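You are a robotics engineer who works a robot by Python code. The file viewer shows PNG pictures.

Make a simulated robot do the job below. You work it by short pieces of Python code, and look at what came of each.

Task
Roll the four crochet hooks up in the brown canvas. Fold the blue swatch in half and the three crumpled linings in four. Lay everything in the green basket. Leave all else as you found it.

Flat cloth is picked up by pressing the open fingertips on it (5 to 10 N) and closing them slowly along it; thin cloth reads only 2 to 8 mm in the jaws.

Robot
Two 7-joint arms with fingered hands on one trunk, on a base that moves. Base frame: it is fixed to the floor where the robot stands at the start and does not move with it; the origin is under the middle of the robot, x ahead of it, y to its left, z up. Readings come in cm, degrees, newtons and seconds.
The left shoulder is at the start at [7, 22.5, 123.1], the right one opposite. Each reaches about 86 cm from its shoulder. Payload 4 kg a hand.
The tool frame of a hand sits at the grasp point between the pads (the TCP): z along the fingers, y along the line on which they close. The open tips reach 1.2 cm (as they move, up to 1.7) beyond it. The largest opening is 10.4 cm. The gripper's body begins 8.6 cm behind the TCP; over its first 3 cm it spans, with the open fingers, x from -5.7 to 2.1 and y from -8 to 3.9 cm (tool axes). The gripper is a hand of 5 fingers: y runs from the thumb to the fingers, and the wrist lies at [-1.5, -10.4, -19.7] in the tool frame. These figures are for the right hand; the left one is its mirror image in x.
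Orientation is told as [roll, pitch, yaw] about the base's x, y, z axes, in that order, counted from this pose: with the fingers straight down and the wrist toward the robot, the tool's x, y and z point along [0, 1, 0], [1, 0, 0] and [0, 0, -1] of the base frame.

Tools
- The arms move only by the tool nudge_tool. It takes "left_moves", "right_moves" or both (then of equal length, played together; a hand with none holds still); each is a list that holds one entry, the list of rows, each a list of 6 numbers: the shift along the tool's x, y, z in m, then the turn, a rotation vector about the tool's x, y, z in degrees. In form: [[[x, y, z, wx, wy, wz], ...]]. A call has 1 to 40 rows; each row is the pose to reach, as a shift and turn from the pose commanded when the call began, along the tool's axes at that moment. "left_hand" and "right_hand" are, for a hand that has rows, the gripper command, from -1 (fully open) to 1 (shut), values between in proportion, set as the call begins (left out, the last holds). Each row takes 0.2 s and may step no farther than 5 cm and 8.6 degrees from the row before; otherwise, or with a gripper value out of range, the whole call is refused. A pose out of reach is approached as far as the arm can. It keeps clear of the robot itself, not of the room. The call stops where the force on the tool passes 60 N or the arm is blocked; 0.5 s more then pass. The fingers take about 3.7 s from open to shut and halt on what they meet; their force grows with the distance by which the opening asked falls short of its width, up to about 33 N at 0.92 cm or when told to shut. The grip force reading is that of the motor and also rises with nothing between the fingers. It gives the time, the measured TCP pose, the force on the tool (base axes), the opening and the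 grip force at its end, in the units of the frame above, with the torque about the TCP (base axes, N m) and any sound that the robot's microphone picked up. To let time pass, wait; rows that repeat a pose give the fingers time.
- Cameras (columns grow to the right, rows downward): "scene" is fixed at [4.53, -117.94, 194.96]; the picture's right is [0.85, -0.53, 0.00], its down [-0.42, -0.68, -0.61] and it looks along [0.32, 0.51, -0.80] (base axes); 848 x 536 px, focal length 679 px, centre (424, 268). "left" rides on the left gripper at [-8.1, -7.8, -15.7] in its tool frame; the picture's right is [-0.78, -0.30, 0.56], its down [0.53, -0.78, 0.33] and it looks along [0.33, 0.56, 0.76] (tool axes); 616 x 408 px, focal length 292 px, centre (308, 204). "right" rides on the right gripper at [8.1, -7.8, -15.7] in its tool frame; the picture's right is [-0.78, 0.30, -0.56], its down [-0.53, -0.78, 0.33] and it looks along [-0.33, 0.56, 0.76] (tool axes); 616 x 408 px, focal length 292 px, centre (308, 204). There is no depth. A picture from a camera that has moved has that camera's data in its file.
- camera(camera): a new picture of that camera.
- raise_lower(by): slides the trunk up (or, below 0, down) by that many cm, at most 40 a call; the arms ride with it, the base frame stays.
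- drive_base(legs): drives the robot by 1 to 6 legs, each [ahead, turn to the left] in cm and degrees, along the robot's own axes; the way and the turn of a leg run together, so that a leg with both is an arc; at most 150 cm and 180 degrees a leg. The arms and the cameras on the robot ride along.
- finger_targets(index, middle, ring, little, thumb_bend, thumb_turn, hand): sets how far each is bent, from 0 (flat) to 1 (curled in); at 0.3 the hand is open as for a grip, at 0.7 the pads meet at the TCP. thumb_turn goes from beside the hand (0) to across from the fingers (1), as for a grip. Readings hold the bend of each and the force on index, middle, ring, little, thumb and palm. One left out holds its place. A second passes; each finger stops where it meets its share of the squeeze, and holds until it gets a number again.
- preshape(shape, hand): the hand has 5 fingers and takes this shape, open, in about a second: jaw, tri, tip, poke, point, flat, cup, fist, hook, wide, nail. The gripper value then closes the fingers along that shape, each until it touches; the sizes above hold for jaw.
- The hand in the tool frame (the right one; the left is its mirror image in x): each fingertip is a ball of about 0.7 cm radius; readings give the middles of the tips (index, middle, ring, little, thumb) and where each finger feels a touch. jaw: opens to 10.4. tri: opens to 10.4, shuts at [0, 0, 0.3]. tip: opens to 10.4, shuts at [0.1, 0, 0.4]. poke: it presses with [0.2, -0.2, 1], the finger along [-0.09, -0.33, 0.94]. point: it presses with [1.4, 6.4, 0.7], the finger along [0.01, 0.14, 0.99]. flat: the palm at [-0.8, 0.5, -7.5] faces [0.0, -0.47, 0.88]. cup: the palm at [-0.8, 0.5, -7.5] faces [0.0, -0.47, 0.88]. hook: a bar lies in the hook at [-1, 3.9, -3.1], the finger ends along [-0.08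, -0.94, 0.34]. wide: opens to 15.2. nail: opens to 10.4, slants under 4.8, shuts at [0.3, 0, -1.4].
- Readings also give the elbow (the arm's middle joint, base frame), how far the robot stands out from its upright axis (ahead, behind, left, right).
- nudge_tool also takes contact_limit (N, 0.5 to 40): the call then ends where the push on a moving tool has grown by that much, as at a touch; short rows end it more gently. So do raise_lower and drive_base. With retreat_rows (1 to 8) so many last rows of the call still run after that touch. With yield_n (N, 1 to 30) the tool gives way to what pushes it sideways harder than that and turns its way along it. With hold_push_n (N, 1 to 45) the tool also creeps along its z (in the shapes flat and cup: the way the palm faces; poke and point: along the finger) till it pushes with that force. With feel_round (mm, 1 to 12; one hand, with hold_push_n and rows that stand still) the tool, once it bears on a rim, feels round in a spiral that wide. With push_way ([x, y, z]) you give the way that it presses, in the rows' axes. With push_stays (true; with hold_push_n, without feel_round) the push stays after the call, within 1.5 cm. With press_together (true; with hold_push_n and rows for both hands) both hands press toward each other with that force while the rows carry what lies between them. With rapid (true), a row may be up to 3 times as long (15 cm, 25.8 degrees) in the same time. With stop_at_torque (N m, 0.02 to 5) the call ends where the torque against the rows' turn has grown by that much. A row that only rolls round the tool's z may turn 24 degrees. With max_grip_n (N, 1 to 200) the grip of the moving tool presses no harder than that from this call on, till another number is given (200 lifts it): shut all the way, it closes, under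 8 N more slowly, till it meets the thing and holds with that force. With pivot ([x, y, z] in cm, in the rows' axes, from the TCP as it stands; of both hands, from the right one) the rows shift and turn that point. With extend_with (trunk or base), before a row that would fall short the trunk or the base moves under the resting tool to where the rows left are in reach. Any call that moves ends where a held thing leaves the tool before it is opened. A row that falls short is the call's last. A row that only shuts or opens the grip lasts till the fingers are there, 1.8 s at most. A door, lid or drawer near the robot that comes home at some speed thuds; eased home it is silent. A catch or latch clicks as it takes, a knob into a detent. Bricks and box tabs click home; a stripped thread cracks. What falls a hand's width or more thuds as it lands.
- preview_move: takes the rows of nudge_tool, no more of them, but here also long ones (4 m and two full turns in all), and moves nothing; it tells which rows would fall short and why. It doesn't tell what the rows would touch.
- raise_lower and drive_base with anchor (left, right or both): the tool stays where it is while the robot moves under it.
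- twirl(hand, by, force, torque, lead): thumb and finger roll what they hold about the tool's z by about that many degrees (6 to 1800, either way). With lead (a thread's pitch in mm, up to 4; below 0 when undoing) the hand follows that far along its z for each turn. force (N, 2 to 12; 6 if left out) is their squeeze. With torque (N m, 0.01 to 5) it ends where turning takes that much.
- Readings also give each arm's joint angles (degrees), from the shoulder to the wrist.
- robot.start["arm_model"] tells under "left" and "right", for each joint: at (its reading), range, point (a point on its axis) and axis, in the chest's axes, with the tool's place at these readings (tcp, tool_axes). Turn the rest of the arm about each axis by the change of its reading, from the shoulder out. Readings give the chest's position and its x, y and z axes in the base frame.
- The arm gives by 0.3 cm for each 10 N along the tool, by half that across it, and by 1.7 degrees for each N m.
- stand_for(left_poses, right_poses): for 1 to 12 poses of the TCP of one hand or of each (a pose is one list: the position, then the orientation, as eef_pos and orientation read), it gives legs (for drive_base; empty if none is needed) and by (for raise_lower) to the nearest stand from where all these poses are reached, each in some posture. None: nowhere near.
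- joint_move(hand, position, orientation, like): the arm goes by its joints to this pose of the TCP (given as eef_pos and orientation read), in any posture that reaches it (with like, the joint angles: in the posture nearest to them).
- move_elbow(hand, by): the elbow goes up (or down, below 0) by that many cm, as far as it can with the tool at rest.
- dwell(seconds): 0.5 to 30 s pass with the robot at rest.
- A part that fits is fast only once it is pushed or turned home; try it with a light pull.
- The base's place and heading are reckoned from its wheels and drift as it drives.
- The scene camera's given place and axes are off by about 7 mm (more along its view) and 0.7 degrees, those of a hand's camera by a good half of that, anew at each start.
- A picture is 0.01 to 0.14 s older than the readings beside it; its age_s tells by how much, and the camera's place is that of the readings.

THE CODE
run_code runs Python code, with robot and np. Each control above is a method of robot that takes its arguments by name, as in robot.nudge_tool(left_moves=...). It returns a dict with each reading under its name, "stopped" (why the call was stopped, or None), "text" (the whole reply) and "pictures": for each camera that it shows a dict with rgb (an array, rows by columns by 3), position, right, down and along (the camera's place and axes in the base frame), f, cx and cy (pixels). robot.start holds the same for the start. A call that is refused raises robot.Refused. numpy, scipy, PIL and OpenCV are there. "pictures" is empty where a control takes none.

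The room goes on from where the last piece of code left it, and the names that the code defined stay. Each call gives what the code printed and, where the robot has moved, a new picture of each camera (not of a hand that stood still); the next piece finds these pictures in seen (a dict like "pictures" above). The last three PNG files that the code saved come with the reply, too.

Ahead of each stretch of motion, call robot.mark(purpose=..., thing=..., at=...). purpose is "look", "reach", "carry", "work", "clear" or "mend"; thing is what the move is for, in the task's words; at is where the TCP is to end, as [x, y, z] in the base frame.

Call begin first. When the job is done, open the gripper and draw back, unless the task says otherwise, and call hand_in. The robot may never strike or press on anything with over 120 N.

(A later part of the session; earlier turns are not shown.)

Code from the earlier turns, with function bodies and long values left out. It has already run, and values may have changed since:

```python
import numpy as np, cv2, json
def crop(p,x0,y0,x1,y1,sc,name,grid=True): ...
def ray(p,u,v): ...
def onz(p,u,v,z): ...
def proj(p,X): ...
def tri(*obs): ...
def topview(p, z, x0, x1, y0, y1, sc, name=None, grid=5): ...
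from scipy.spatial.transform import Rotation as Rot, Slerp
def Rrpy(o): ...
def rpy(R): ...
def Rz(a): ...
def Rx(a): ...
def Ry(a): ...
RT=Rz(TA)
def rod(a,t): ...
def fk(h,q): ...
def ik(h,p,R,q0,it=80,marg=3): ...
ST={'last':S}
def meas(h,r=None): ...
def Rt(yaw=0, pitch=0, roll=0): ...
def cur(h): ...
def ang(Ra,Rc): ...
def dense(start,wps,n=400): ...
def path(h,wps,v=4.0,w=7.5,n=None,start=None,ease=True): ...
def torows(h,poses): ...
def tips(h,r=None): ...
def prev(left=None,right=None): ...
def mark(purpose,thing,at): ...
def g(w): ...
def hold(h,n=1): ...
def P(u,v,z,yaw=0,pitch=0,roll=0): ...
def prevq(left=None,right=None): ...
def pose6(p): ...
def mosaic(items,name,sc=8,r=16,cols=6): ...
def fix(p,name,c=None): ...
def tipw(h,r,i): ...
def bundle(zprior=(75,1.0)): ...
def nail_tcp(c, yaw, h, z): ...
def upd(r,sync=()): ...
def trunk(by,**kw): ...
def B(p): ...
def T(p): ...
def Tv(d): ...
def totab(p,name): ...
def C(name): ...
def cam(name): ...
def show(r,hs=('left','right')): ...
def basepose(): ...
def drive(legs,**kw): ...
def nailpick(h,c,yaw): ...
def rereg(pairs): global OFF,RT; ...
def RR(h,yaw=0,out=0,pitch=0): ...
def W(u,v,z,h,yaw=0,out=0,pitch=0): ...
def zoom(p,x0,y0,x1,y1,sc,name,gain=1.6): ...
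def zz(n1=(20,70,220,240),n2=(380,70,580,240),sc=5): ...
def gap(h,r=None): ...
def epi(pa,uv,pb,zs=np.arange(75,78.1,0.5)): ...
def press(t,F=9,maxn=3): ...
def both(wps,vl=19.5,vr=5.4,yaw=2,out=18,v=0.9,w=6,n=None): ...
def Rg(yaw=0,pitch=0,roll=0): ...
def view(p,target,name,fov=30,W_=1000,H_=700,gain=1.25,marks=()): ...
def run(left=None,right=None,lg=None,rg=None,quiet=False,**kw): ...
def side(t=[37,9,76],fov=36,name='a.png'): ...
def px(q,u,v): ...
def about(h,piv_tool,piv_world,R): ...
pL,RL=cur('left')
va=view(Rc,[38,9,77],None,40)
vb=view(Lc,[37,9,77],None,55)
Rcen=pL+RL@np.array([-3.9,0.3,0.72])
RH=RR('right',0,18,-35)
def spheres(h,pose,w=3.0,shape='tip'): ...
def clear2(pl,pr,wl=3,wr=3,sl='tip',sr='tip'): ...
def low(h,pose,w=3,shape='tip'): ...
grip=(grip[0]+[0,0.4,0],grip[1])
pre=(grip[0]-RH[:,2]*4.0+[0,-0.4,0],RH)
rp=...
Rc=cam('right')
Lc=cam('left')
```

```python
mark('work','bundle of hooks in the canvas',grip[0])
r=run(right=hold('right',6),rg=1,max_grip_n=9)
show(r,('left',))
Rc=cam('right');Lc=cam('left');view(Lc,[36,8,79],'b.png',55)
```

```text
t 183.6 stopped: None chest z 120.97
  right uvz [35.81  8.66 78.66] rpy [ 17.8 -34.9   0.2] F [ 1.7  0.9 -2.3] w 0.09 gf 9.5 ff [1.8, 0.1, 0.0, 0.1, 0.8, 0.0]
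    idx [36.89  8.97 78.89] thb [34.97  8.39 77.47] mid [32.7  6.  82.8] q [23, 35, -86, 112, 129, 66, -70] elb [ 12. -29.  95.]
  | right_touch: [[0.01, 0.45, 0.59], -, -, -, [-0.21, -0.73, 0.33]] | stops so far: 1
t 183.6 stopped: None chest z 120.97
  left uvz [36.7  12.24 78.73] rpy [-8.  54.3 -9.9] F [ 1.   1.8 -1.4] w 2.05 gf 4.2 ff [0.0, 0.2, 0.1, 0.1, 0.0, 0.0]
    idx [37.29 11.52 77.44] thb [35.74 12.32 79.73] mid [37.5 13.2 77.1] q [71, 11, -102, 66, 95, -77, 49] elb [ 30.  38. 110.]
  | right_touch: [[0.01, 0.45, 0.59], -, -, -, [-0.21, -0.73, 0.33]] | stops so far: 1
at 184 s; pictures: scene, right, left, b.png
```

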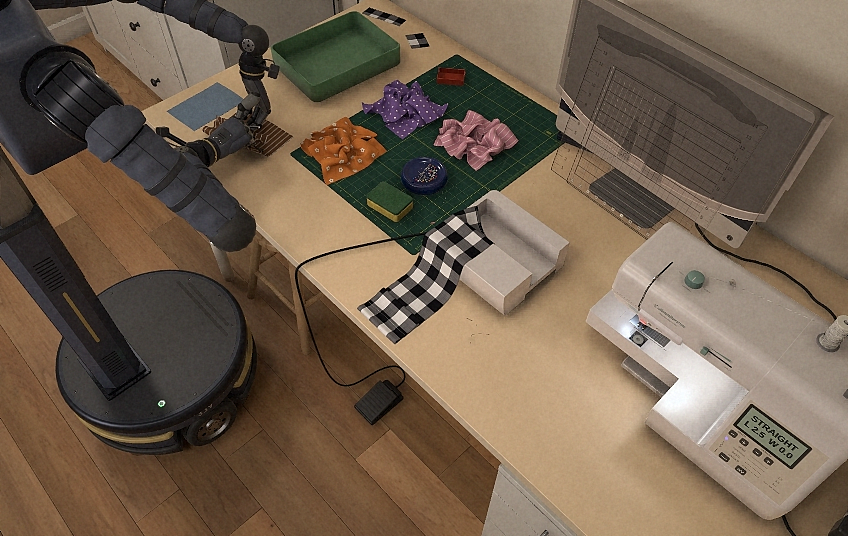

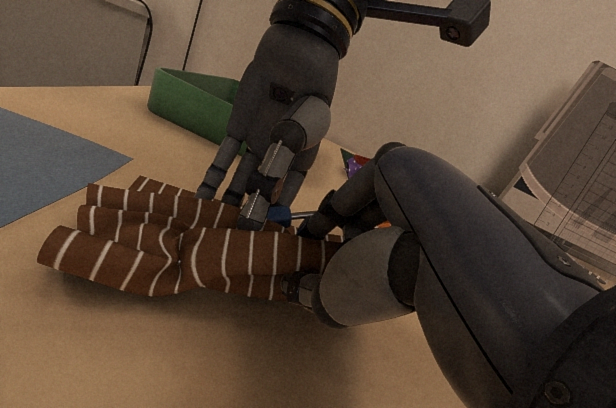

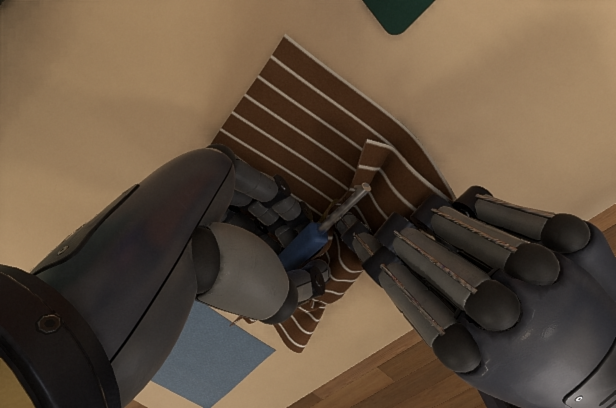

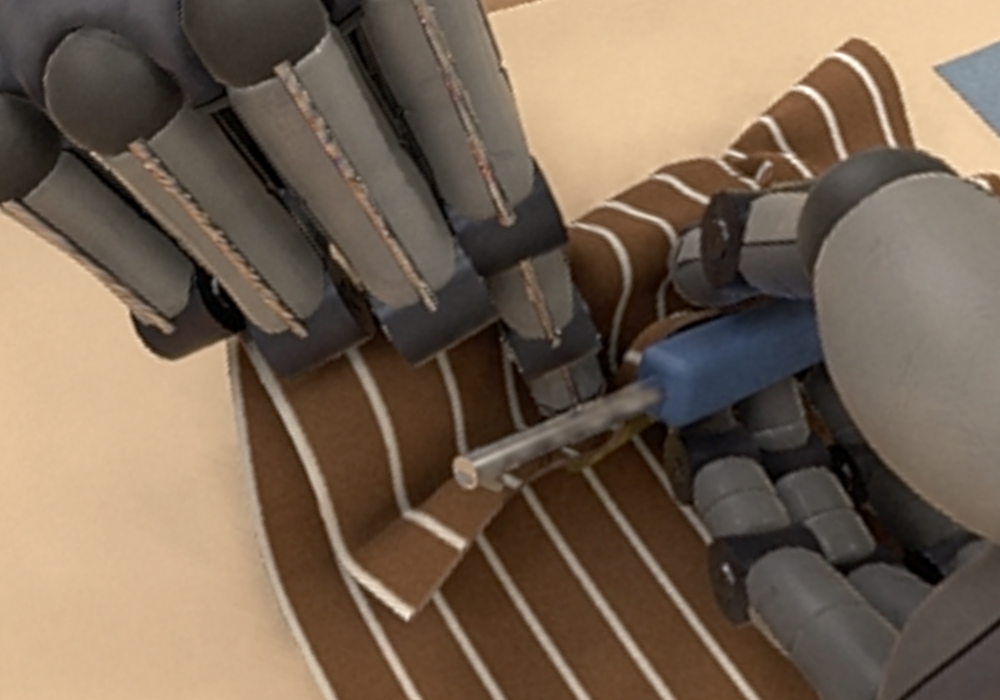

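```python
Sc=C('scene')
va=view(Rc,[35,13,78],'a.png',70,1200,800);vb=view(Lc,[37,10,78],'b.png',75,1200,900);view(Sc,[37,12,76],'c.png',11)
print(r['left_fingertips'],r['left_bend'])
```

```text
[[-0.58, 1.46, 0.26], [1.16, 1.73, 0.26], [2.74, 2.08, 0.02], [4.33, 1.85, -1.14], [-0.06, -1.37, 0.2]] [0.65, 0.63, 0.61, 0.63, 0.63, 1.0]
at 184 s; pictures: a.png, b.png, c.png
```

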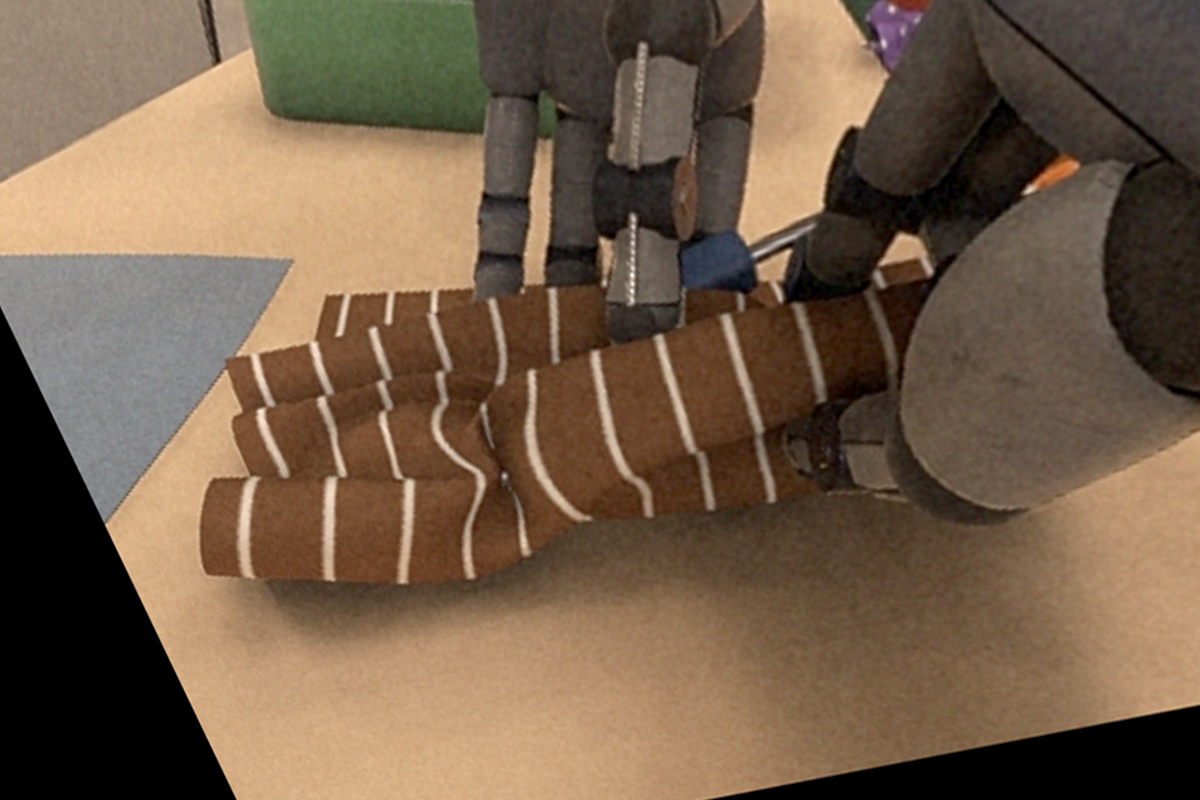

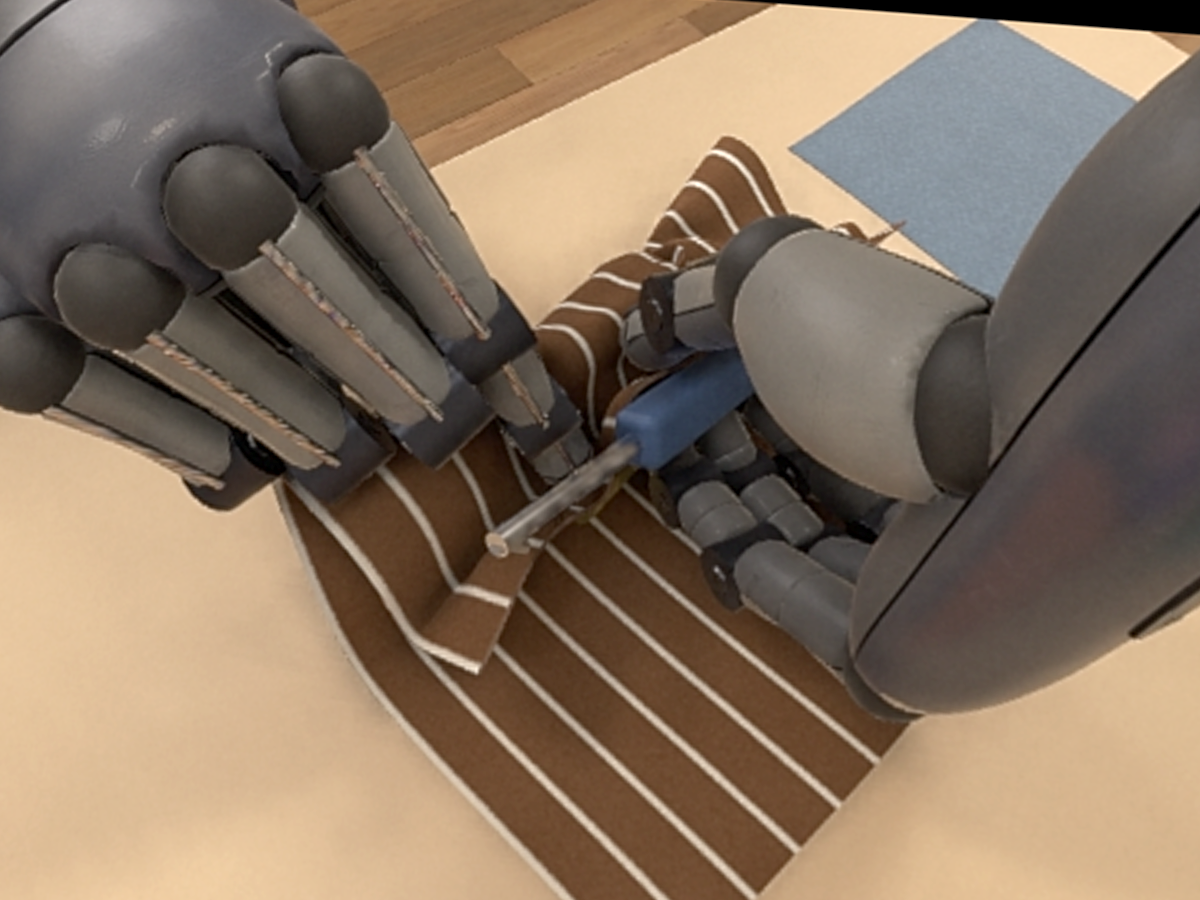

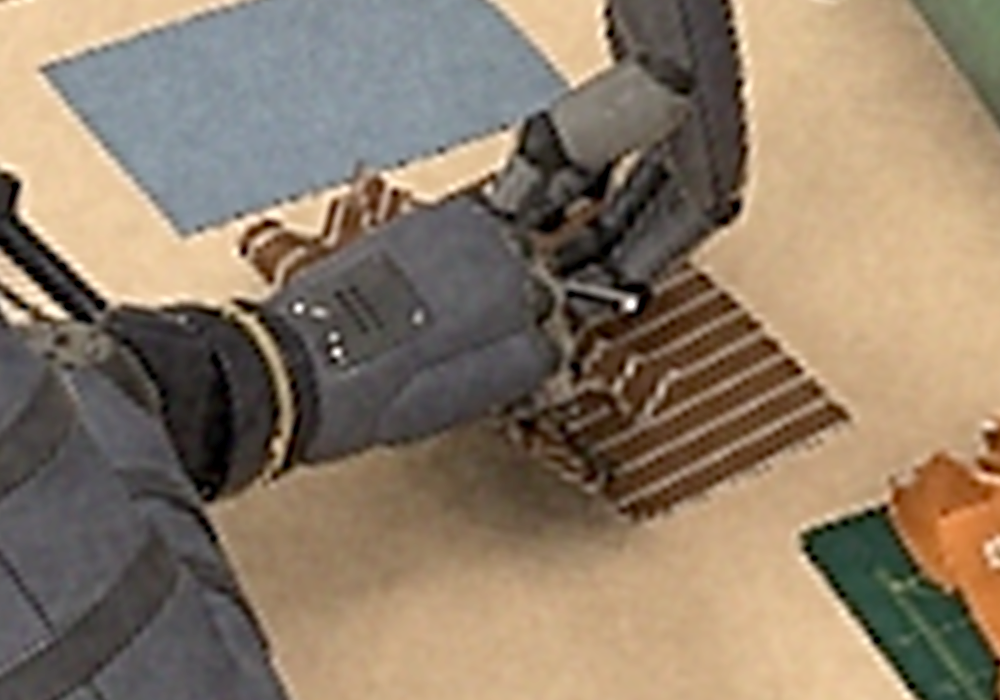

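```python
r=upd(robot.dwell(seconds=0.5));show(r)
Rc=cam('right');Lc=cam('left')
zoom(Rc,130,210,260,310,8,'a.png');zoom(Lc,270,170,400,360,5.5,'b.png')
va=view(Rc,[35,13,78],None,70,1200,800);vb=view(Lc,[37,10,78],None,75,1200,900)
print('glint',tri((va,505,478),(vb,678,252)))
print('blue root',tri((va,752,254),(vb,632,450)))
print('rear left corner',tri((va,205,500),(vb,725,138)))
```

```text
t 184.2 stopped: None chest z 120.97
  left uvz [36.7  12.24 78.73] rpy [-8.  54.3 -9.9] F [ 1.   1.7 -1.4] w 1.87 gf 3.8 ff [0.1, 0.3, 0.0, 0.1, 0.1, 0.0]
    idx [37.08 11.52 77.39] thb [35.83 12.23 79.62] mid [37.5 13.2 77.1] q [71, 11, -102, 66, 95, -77, 49] elb [ 30.  38. 110.]
  right uvz [35.8   8.66 78.65] rpy [ 17.8 -34.9   0.2] F [ 1.7  0.8 -2.3] w 0.09 gf 9.2 ff [1.8, 0.0, 0.1, 0.1, 0.8, 0.0]
    idx [36.88  8.96 78.88] thb [34.97  8.38 77.46] mid [32.7  6.  82.8] q [23, 35, -86, 112, 129, 66, -70] elb [ 12. -29.  95.]
  | right_touch: [[-0.02, 0.38, 0.53], -, -, -, [-0.21, -0.88, 0.4]] | stops so far: 1
glint (array([32.9 , 14.95, 77.69]), [0.44, 0.44])
blue root (array([38.26, 10.01, 79.99]), [0.04, 0.04])
rear left corner (array([30.42, 19.05, 78.38]), [0.15, 0.15])
at 185 s; pictures: scene, left, a.png, b.png
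```

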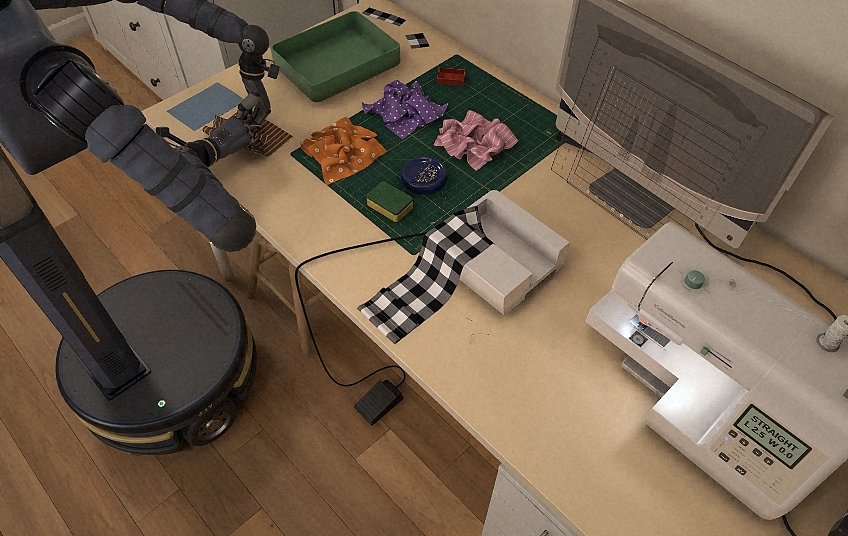

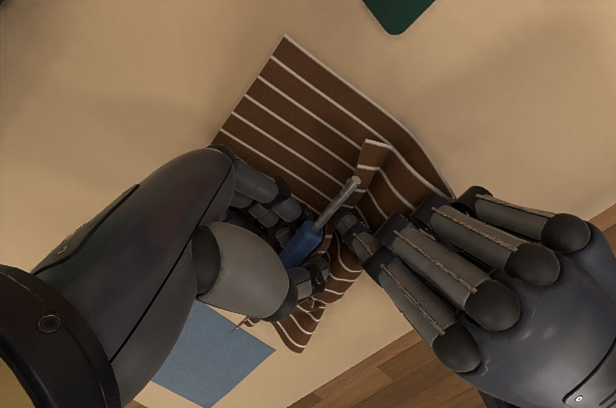

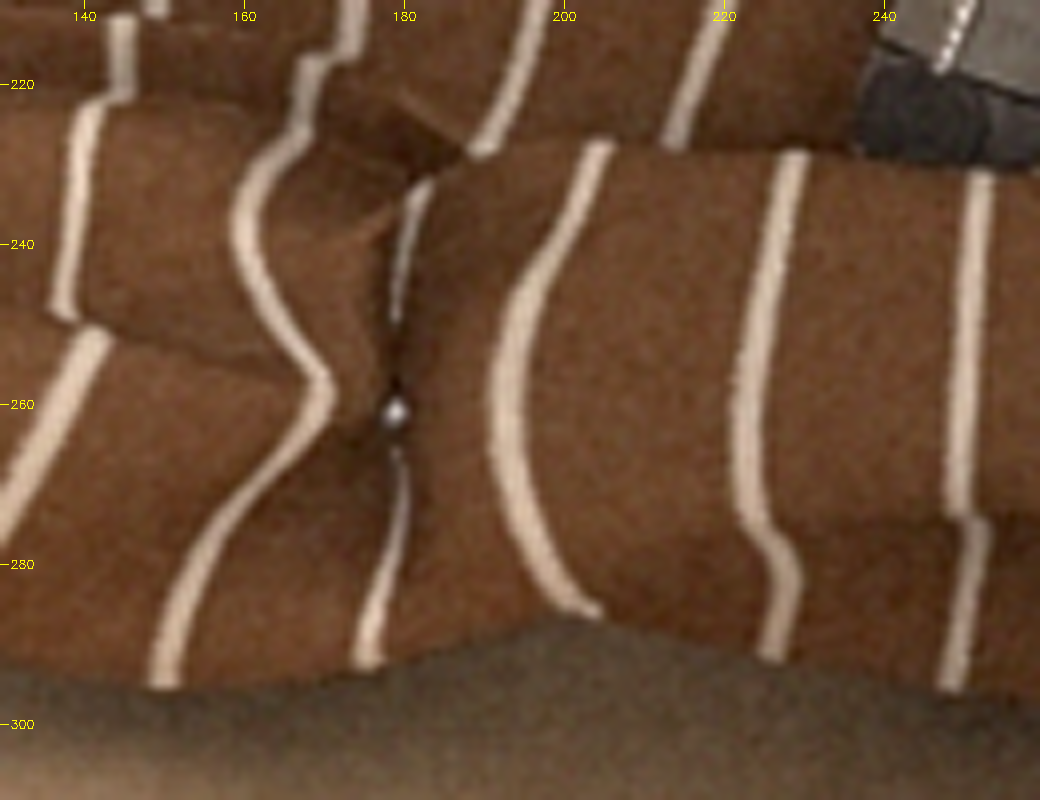

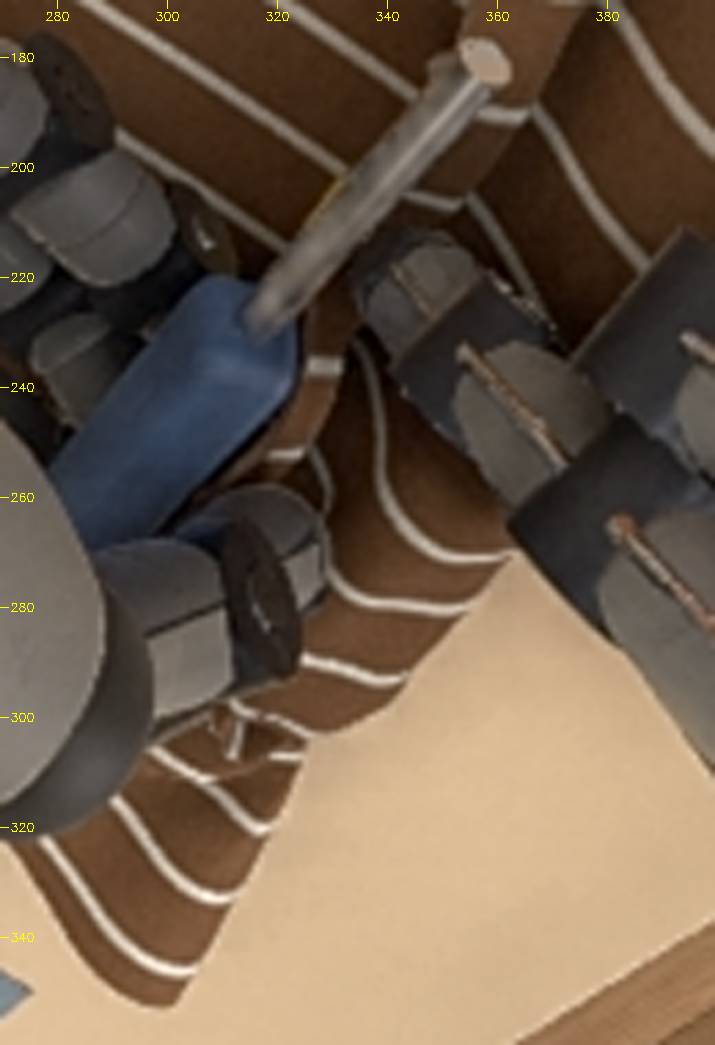

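```python
mark('mend','blue crochet hook',[38,17,84])
pL,RL=cur('left');Rend=RR('left',0,10,20);sl=Slerp([0,1],Rot.from_matrix([RL,Rend]))
ps=[]
for k in range(1,11):
    s=k/10;w=min(7,1.9+5.1*k/9);ps.append(about('left',[1.1,w/2+0.75,0.3],np.array([37.5,13.2,77.2])*(1-s)+np.array([39.3,13.6,76.7])*s,sl(s).as_matrix()))
ps+=path('left',[(ps[-1][0]+[1.0,1.5,3.5],Rend),(np.array([37,20,84.]),RR('left',5,15,15))],start=ps[-1],v=2.0)
print([clear2(p,cur('right'),7,1.0,'jaw')[0] for p in ps])
r=run(left=ps,lg=g(7),max_grip_n=20)
Rc=cam('right');Lc=cam('left');va=view(Rc,[35,13,78],'a.png',70,1200,800);vb=view(Lc,[36,12,77],'b.png',55,1200,900)
```

```text
[2.8, 2.9, 2.8, 2.8, 2.7, 2.7, 2.6, 2.6, 2.5, 2.7, 2.6, 2.7, 3.6, 5.1, 6.6, 8.1, 9.2, 9.7]
t 189.1 stopped: None chest z 121.01
  left uvz [36.98 19.92 84.04] rpy [-16.1  14.9  -4.9] F [0.1 0.7 1.6] w 6.93 gf 0.2 ff [0.1, 0.0, 0.0, 0.1, 0.0, 0.0]
    idx [40.93 18.79 82.78] thb [32.81 20.22 84.97] mid [40.9 20.6 82.3] q [80, 43, -109, 116, 49, -52, 89] elb [ 23.  55. 116.]
  | right_touch: [[-0.02, 0.37, 0.59], -, -, -, [-0.28, -0.85, 0.37]] | stops so far: 1
at 189 s; pictures: scene, left, a.png, b.png
```

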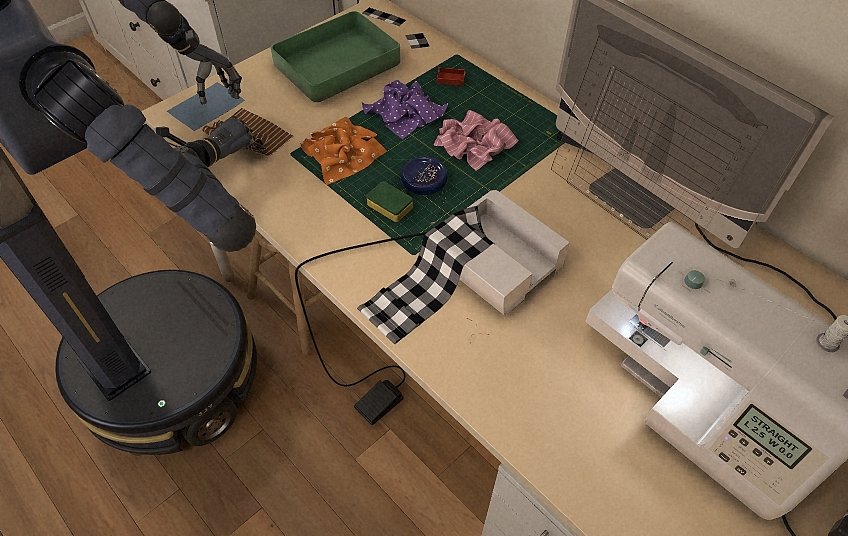

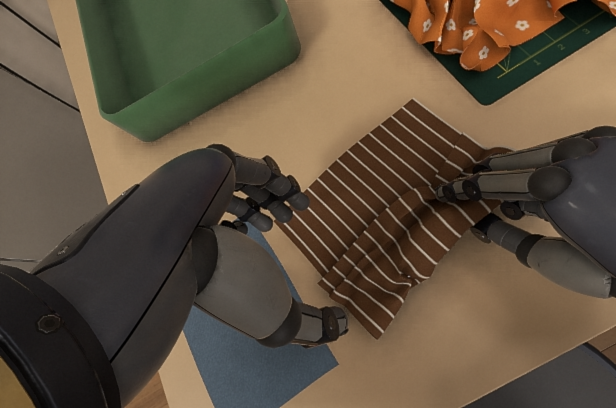

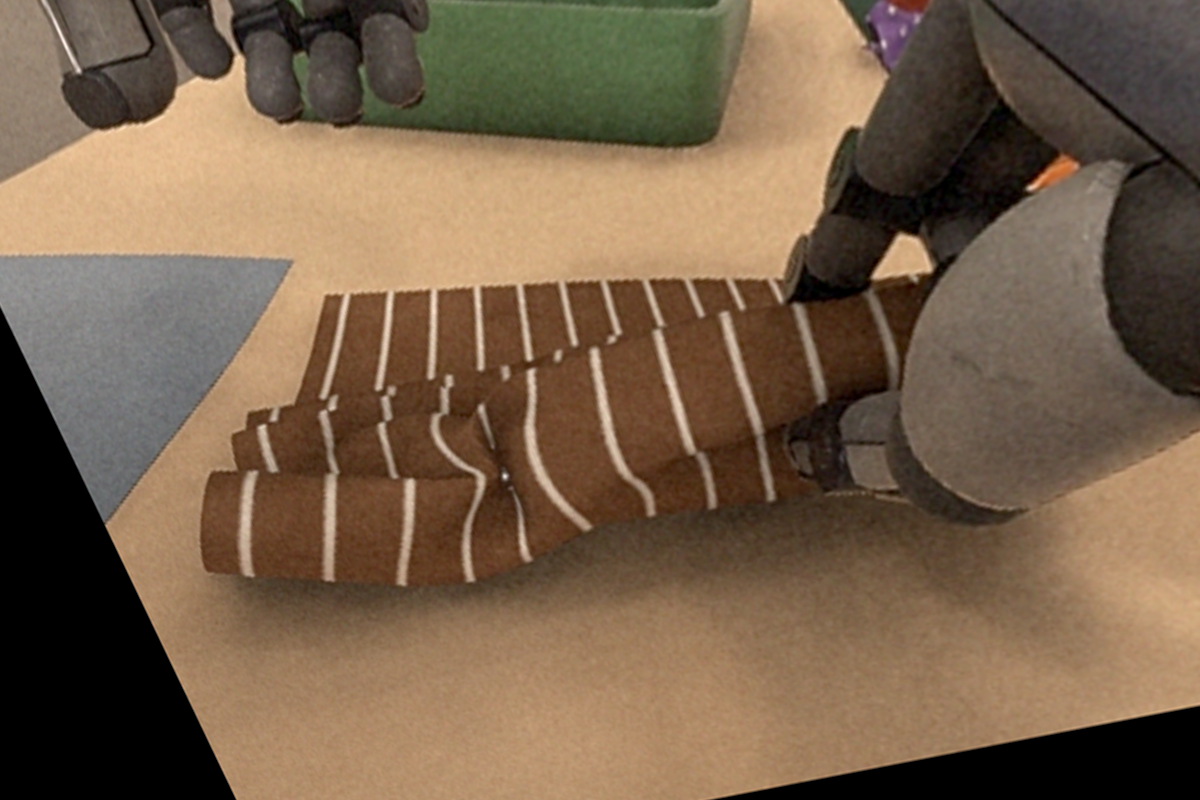

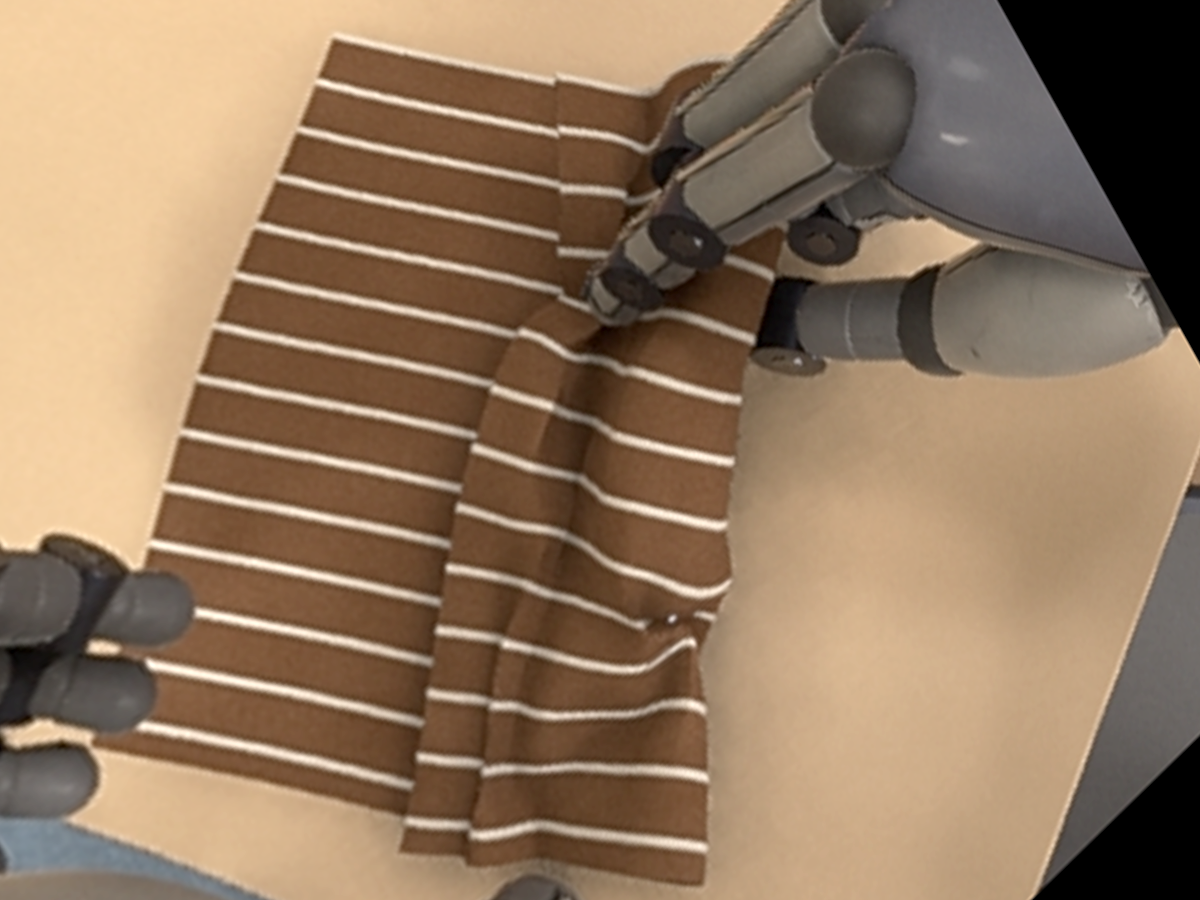

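```python
topview(Lc,76.5,26,50,-2,26,35,'a.png',5)
print('glint',tri((va,505,477),(vb,672,618)))
for n,a,b in [('rear top',(248,473),(706,847)),('rear',(330,475),(706,778)),('rear',(409,480),(703,708)),('top',(598,350),(725,526)),('top',(658,332),(733,463)),('top',(725,315),(740,400)),('hem',(262,428),(470,836)),('hem edge',(275,410),(407,823))]: print(n,tri((va,*a),(vb,*b)))
zoom(Lc,380,250,440,310,14,'b.png')
```

```text
glint (array([32.93, 14.63, 77.42]), [0.05, 0.05])
rear top (array([30.49, 18.39, 79.08]), [0.1, 0.1])
rear (array([31.01, 17.23, 78.74]), [0.1, 0.1])
rear (array([31.59, 16.05, 78.29]), [0.08, 0.08])
top (array([32.87, 12.83, 80.5 ]), [0.09, 0.09])
top (array([33.25, 11.77, 80.74]), [0.02, 0.02])
top (array([33.66, 10.64, 80.94]), [0.02, 0.02])
hem (array([34.72, 20.69, 76.67]), [0.03, 0.03])
hem edge (array([36.1 , 21.15, 76.16]), [0.02, 0.02])
at 189 s; pictures: a.png, b.png
```

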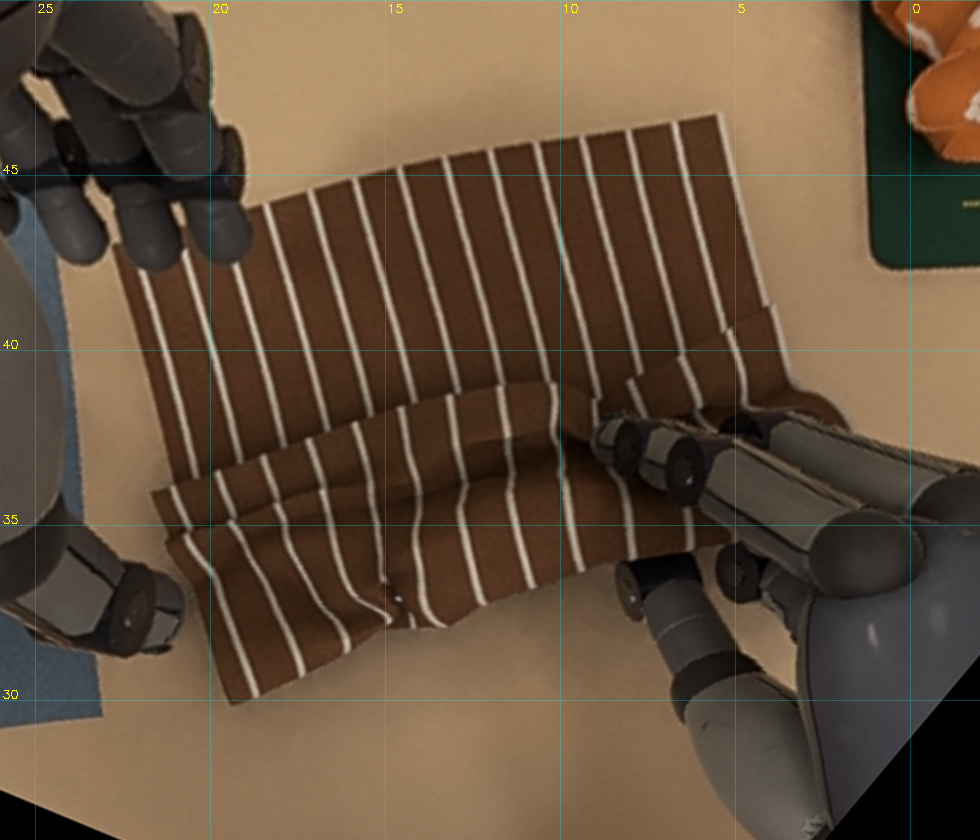

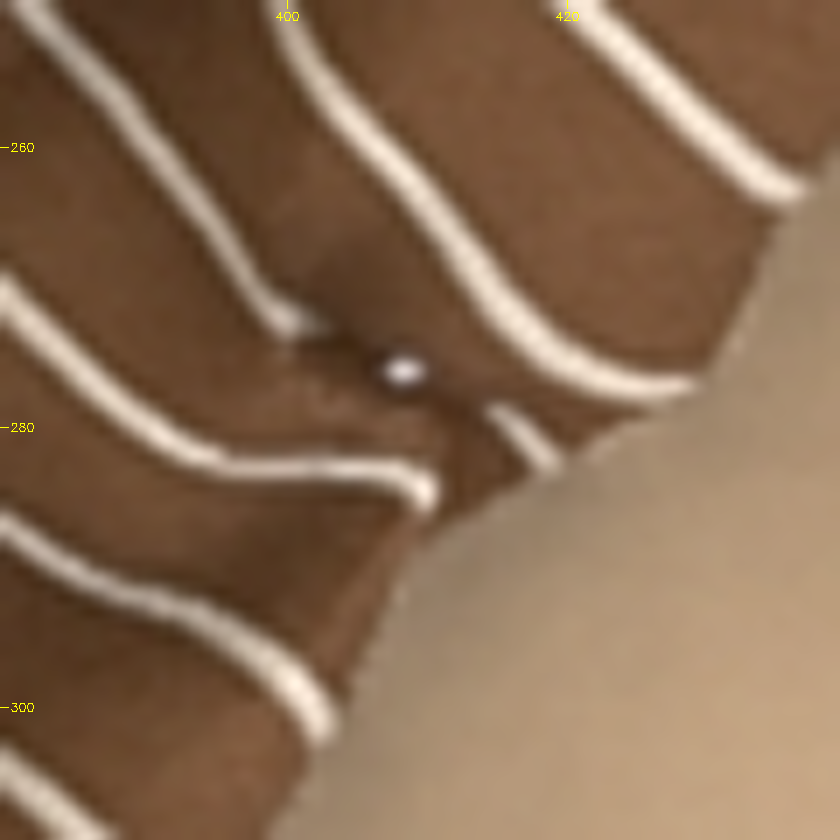

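```python
def rotv(a,deg): a=np.array(a,float);return Rot.from_rotvec(np.radians(deg)*a/np.linalg.norm(a)).as_matrix()
def align(a,b):
    a=np.array(a,float)/np.linalg.norm(a);b=np.array(b,float)/np.linalg.norm(b);c=np.cross(a,b);return rotv(c,np.degrees(np.arcsin(np.linalg.norm(c))))
yw=15;e_=Rz(yw)@[1,0,0];a_=Rz(yw)@[0,1,0]
pR,RRr=cur('right');c0=(tips('right')[0]+tips('right')[4])/2;ct=RRr.T@(c0-pR);print(c0,c0@e_,ct)
Al=align([-0.41,0.905,-0.09],a_);sA=Slerp([0,1],Rot.from_matrix([np.eye(3),Al]))
wps=[]
for f,ds,z,th in[(0.6,0.6,78.6,20),(1,1.7,78.7,42),(1,2.9,78.3,64),(1,3.7,77.8,82)]:
    c=c0+e_*ds;c[2]=z;wps.append(about('right',ct,c,rotv(a_,th)@sA(f).as_matrix()@RRr))
print([low('right',p,1) for p in wps],[rpy(p[1]).round(0) for p in wps])
rp=hold('right',4)+path('right',wps,v=0.8,w=6)
lp=path('left',[P(39,27,84,-35,2,-10),P(36,35,80.5,-62,-22,0)],n=12)
print([clear2(lp[min(i,len(lp)-1)],rp[i],7,1,'jaw')[0] for i in range(len(rp))])
prevq(right=rp);prevq(left=lp)
```

```text
[35.9165283   8.68429822 78.17103854] 36.94036404790994 [-0.09752563 -0.2023236   0.42792437]
[77.53, 77.83, 76.9, 76.03] [array([ 14., -15.,  -4.]), array([ 6.,  5., -8.]), array([ -4.,  25., -10.]), array([-14.,  41., -16.])]
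[10.0, 10.8, 12.0, 13.0, 14.0, 14.9, 14.6, 15.0, 16.6, 17.0, 16.2, 15.5, 14.6, 13.9, 13.2, 12.7, 12.4, 12.3, 12.1, 12.0]
right hand would fall short: row 15, 16, 17, 18, 19, 20 (row 15: the arm would meet the robot's body; short by 0.5 cm and 7.0 degrees; another posture of the arm reaches the last pose; with extend_with the robot looks for a place from which the rows are in reach)
every row is in reach
at 189 s; pictures: scene
```

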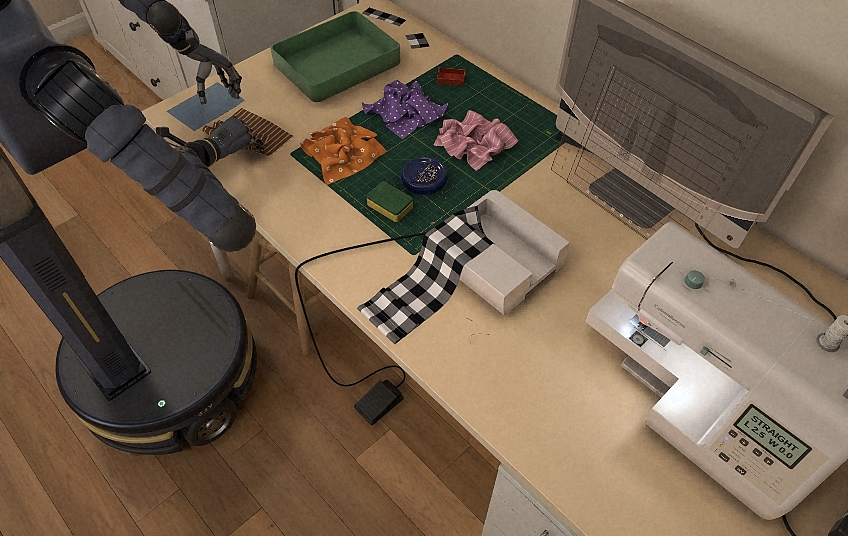

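```python
def tochest(pose):
    L=ST['last'];A=np.array(L['chest axes']).T;c=np.array(L['chest position'])
    return A.T@(B(pose[0])-c),A.T@RT@pose[1]
def fromchest(p):
    L=ST['last'];return T(np.array(L['chest axes']).T@p+np.array(L['chest position']))
def swivel(h,pose,q,dz):
    p,R=tochest(pose);q=np.array(q,float);z0=fk(h,q)[2][3][2]
    for _ in range(200):
        pp,_,P_,A=fk(h,q);J=np.vstack([np.cross(A,pp-P_).T,20*A.T]);n=np.linalg.svd(J)[2][-1]
        d=fk(h,q+n)[2][3][2]-P_[3][2];need=z0+dz-P_[3][2]
        if abs(need)<0.2:break
        q,e,_=ik(h,p,R,q+n*np.sign(d*need)*1.5)
    return q
def track(h,poses,q=None,every=2):
    q=np.array(ST['last'][h+'_joint angles'] if q is None else q,float)
    for i,ps in enumerate(poses):
        q,e,P_=ik(h,*tochest(ps),q)
        if i%every==0 or i==len(poses)-1:print(i,q.round(0).astype(int),'err',round(e,1),'elb(chest)',P_[3].round(0),'wr',P_[5].round(0))
    return q
track('right',rp[3:],every=3)
for dz in(8,16):
    print('elbow +',dz);track('right',rp[3:],swivel('right',cur('right'),ST['last']['right_joint angles'],dz),every=3)
```

```text
0 [ 23  35 -86 112 129  66 -70] err 0.0 elb(chest) [ 18. -40. -26.] wr [ 24. -10. -33.]
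3 [ 26  33 -82 116 148  71 -80] err 0.0 elb(chest) [ 20. -39. -26.] wr [ 26.  -9. -29.]
6 [   2   11  -42  115  161   74 -125] err 0.0 elb(chest) [  9. -27. -33.] wr [ 31.  -6. -24.]
9 [   4   -9  -27  107  161   90 -147] err 0.0 elb(chest) [ 11. -16. -32.] wr [ 37.  -4. -21.]
12 [  16  -16  -19   91  161  103 -153] err 0.0 elb(chest) [ 17. -13. -30.] wr [ 45.  -2. -20.]
15 [  28  -20  -13   72  161  110 -155] err 0.1 elb(chest) [ 23. -11. -26.] wr [ 52.  -1. -21.]
16 [  29  -20  -13   70  161  111 -154] err 0.3 elb(chest) [ 24. -11. -26.] wr [ 52.  -1. -21.]
elbow + 8
0 [  56   27 -125  112  143   88  -47] err 0.0 elb(chest) [ 31. -36. -18.] wr [ 24. -10. -33.]
3 [  59   27 -120  116  160   85  -52] err 0.0 elb(chest) [ 32. -36. -16.] wr [ 26.  -9. -29.]
6 [   2   11  -42  115  161   74 -125] err 0.0 elb(chest) [  9. -27. -33.] wr [ 31.  -6. -24.]
9 [   4   -9  -27  107  161   90 -147] err 0.0 elb(chest) [ 11. -16. -32.] wr [ 37.  -4. -21.]
12 [  16  -16  -19   91  161  103 -153] err 0.0 elb(chest) [ 17. -13. -30.] wr [ 45.  -2. -20.]
15 [  28  -20  -13   72  161  110 -155] err 0.1 elb(chest) [ 23. -11. -26.] wr [ 52.  -1. -21.]
16 [  29  -20  -13   70  161  111 -154] err 0.3 elb(chest) [ 24. -11. -26.] wr [ 52.  -1. -21.]
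elbow + 16
0 [  71   12 -145  112  158   99  -29] err 0.0 elb(chest) [ 37. -28. -12.] wr [ 24. -10. -33.]
3 [  61   26 -123  116  161   86  -49] err 0.0 elb(chest) [ 33. -35. -16.] wr [ 26.  -9. -29.]
6 [   2   11  -42  115  161   74 -125] err 0.0 elb(chest) [  9. -27. -33.] wr [ 31.  -6. -24.]
9 [   4   -9  -27  107  161   90 -147] err 0.0 elb(chest) [ 11. -16. -32.] wr [ 37.  -4. -21.]
12 [  16  -16  -19   91  161  103 -153] err 0.0 elb(chest) [ 17. -13. -30.] wr [ 45.  -2. -20.]
15 [  28  -20  -13   72  161  110 -155] err 0.1 elb(chest) [ 23. -11. -26.] wr [ 52.  -1. -21.]
16 [  29  -20  -13   70  161  111 -154] err 0.3 elb(chest) [ 24. -11. -26.] wr [ 52.  -1. -21.]
at 189 s; pictures: none, as the robot has not moved
```

```python
def track2(h,poses,dzt=0,q=None):
    q=np.array(ST['last'][h+'_joint angles'] if q is None else q,float);out=[]
    p,R=tochest(cur(h))
    for s in np.linspace(0,1,6): q,e,P_=ik(h,p-[0,0,dzt*s],R,q)
    for ps in poses:
        p,R=tochest(ps);q,e,P_=ik(h,p-[0,0,dzt],R,q);out.append((q.round(0).astype(int).tolist(),round(e,1),P_[3].round(0).tolist()))
    return out
for dzt in(-12,0,10,18):
    o=track2('right',rp[3:],dzt);print(dzt,o[9],o[12],o[-1])
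for extra in(10,20):
    w2=[about('right',ct,p[0]+p[1]@ct,p[1]@rotv([0,1,0],extra*(k+1)/4)) for k,p in enumerate(wps)]
    print(extra,rpy(w2[-1][1]).round(0));pp=path('right',w2,v=0.8,w=6);o=track2('right',pp);print(o[9],o[-1]);prevq(right=pp)
for k in range(10,20):print(k+1,rpy(rp[k][1]).round(0),round(ang(Al@RRr,rp[k][1])))
```

```text
-12 ([16, -12, -28, 117, 161, 112, -150], 0.0, [18.0, -15.0, -30.0]) ([19, -20, -19, 105, 157, 112, -159], 3.5, [19.0, -11.0, -28.0]) ([28, -20, -15, 87, 161, 112, -159], 7.6, [23.0, -11.0, -26.0])
0 ([4, -9, -27, 107, 161, 90, -147], 0.0, [11.0, -16.0, -32.0]) ([16, -16, -19, 91, 161, 103, -153], 0.0, [17.0, -13.0, -30.0]) ([29, -20, -13, 70, 161, 111, -154], 0.3, [24.0, -11.0, -26.0])
10 ([2, -6, -26, 93, 161, 72, -141], 0.0, [10.0, -18.0, -33.0]) ([13, -15, -17, 77, 161, 86, -150], 0.0, [16.0, -13.0, -30.0]) ([30, -20, -9, 50, 161, 93, -151], 0.0, [24.0, -11.0, -26.0])
18 ([4, -5, -28, 77, 160, 59, -134], 0.0, [11.0, -19.0, -33.0]) ([15, -15, -16, 60, 161, 71, -146], 0.0, [17.0, -14.0, -30.0]) ([46, -20, -4, 7, 161, 65, -143], 0.1, [31.0, -11.0, -20.0])
10 [ -4.  41. -16.]
([4, -17, -17, 105, 161, 90, -155], 0.0, [11.0, -12.0, -31.0]) ([24, -20, -9, 78, 161, 109, -152], 1.6, [21.0, -11.0, -27.0])
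right hand would fall short: row 10, 11, 12, 13, 14, 15, 16 (row 10: the arm would meet the robot's body; short by 0.5 cm and 8.0 degrees; another posture of the arm reaches the last pose; with extend_with the robot looks for a place from which the rows are in reach)
20 [  6.  41. -16.]
([1, -20, -13, 107, 161, 86, -156], 0.8, [9.0, -11.0, -31.0]) ([20, -20, -8, 84, 161, 107, -148], 3.3, [19.0, -11.0, -28.0])
right hand would fall short: row 7, 8, 9, 10, 11, 12, 13, 14, 15, 16 (row 7: the arm would meet the robot's body; short by 0.4 cm and 6.0 degrees; another posture of the arm reaches the last pose; with extend_with the robot looks for a place from which the rows are in reach)
11 [ 9. -2. -6.] 35
12 [ 6.  4. -8.] 40
13 [ 4.  9. -8.] 46
14 [ 2. 15. -9.] 52
15 [-1. 20. -9.] 58
16 [ -4.  25. -10.] 64
17 [ -7.  31. -12.] 70
18 [-10.  36. -14.] 76
19 [-13.  40. -15.] 80
20 [-14.  41. -16.] 82
at 189 s; pictures: scene
```

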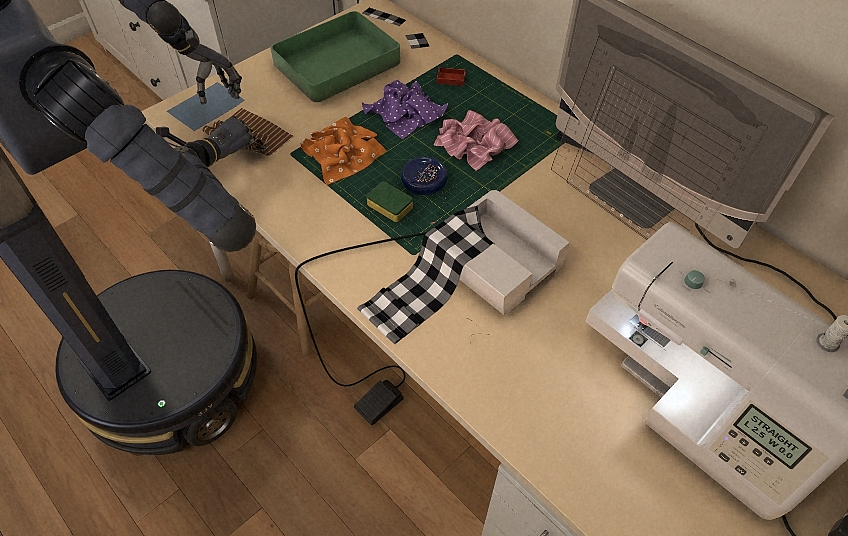

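```python
def track3(h,poses,turn=0,dzt=0,fwd=0):
    q=np.array(ST['last'][h+'_joint angles'],float);out=[]
    def cv(ps,s):
        p,R=tochest(ps);M=Rz(-turn*s);return M@p-[fwd*s,0,dzt*s],M@R
    for s in np.linspace(0,1,8): q,e,P_=ik(h,*cv(cur(h),s),q)
    out.append((q.round(0).astype(int).tolist(),round(e,1),P_[3].round(0).tolist()))
    for ps in poses:
        q,e,P_=ik(h,*cv(ps,1),q);out.append((q.round(0).astype(int).tolist(),round(e,1),P_[3].round(0).tolist()))
    return out
for turn in(-20,15,25,35):
    o=track3('right',rp[3:],turn);print(turn,o[0],'\n   ',o[10],o[13],o[-1])
o=track3('right',rp[3:],0);print(o[11],o[12])
for extra in(-10,-18):
    w2=[about('right',ct,p[0]+p[1]@ct,p[1]@rotv([0,1,0],extra*(k+1)/4)) for k,p in enumerate(wps)]
    pp=path('right',w2,v=0.8,w=6);print(extra);prevq(right=pp)
```

```text
-20 ([30, 20, -91, 101, 134, 53, -77], 0.0, [23.0, -32.0, -28.0]) 
    ([10, -19, -40, 90, 161, 84, -150], 0.0, [14.0, -10.0, -30.0]) ([17, -20, -43, 82, 161, 94, -146], 4.0, [17.0, -10.0, -29.0]) ([18, -20, -35, 82, 161, 99, -155], 9.8, [21.0, -10.0, -27.0])
15 ([16, 45, -83, 118, 125, 77, -63], 0.0, [14.0, -45.0, -24.0]) 
    ([-3, -4, -14, 119, 161, 91, -146], 0.0, [7.0, -19.0, -33.0]) ([9, -11, -6, 105, 161, 107, -154], 0.0, [14.0, -16.0, -32.0]) ([22, -20, 8, 86, 149, 112, -166], 0.5, [20.0, -11.0, -28.0])
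25 ([10, 52, -81, 121, 123, 86, -57], 0.0, [11.0, -47.0, -22.0]) 
    ([-10, -7, -2, 125, 161, 90, -149], 0.0, [3.0, -19.0, -33.0]) ([5, -9, 4, 113, 161, 108, -156], 0.0, [12.0, -17.0, -32.0]) ([18, -19, 19, 96, 145, 112, -169], 1.1, [19.0, -12.0, -29.0])
35 ([3, 57, -81, 123, 121, 94, -50], 0.0, [8.0, -49.0, -20.0]) 
    ([-14, -14, 13, 131, 161, 87, -156], 0.0, [1.0, -15.0, -32.0]) ([1, -10, 18, 120, 161, 108, -161], 0.0, [9.0, -17.0, -33.0]) ([13, -16, 27, 105, 148, 112, -169], 2.1, [16.0, -14.0, -31.0])
([8, -12, -24, 103, 161, 95, -149], 0.0, [13.0, -15.0, -32.0]) ([12, -15, -22, 97, 161, 99, -152], 0.0, [15.0, -13.0, -31.0])
-10
right hand would fall short: row 12, 13, 14, 15, 16, 17 (row 12: the arm would meet the robot's body; short by 0.4 cm and 5.0 degrees; another posture of the arm reaches the last pose; with extend_with the robot looks for a place from which the rows are in reach)
-18
right hand would fall short: row 13, 14, 15, 16, 17, 18 (row 13: the arm would meet the robot's body; short by 0.4 cm and 6.0 degrees; another posture of the arm reaches the last pose; with extend_with the robot looks for a place from which the rows are in reach)
at 189 s; pictures: scene
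```

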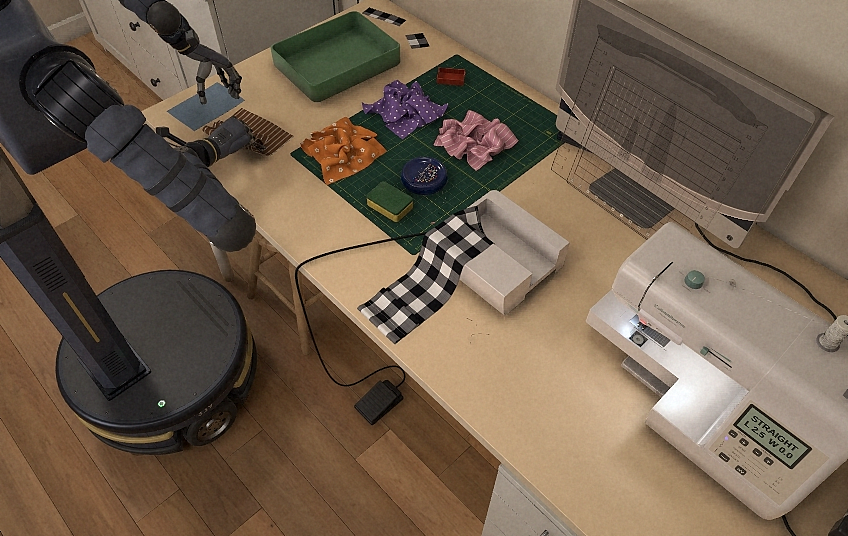

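```python
mark('work','bundle of hooks in the canvas',wps[1][0])
rp=hold('right',4)+path('right',wps[:2],v=0.8,w=6)
r=run(left=lp,right=rp)
Rc=cam('right');Lc=cam('left');va=view(Rc,[36,13,78],'a.png',60,1200,800);vb=view(Lc,[36,15,77],'b.png',36,1200,800)
```

```text
t 192.3 stopped: None chest z 120.98
  left uvz [35.98 34.99 80.59] rpy [  0.4 -22.  -62.3] F [1.1 1.1 1.2] w 6.93 gf 0.0 ff [0.0, 0.0, 0.1, 0.0, 0.0, 0.0]
    idx [37.24 31.07 81.8 ] thb [34.16 38.44 78.81] mid [38.9 32.  81.8] q [91, 63, -145, 102, 37, 24, 26] elb [ 14.  62. 120.]
  right uvz [37.83  9.16 79.1 ] rpy [ 5.7  5.3 -8.2] F [-0.4 -0.6  0.9] w 0.07 gf 9.0 ff [2.1, 0.0, 0.0, 0.0, 0.7, 0.0]
    idx [38.83  9.23 78.53] thb [36.38  8.99 78.76] mid [37.9  7.6 84.7] q [5, -2, -33, 110, 164, 88, -138] elb [  5. -10.  88.]
  | right_touch: [[-0.03, 0.37, 0.53], -, -, -, [-0.26, -0.8, 0.4]] | stops so far: 1
at 193 s; pictures: scene, right, left, a.png, b.png
```

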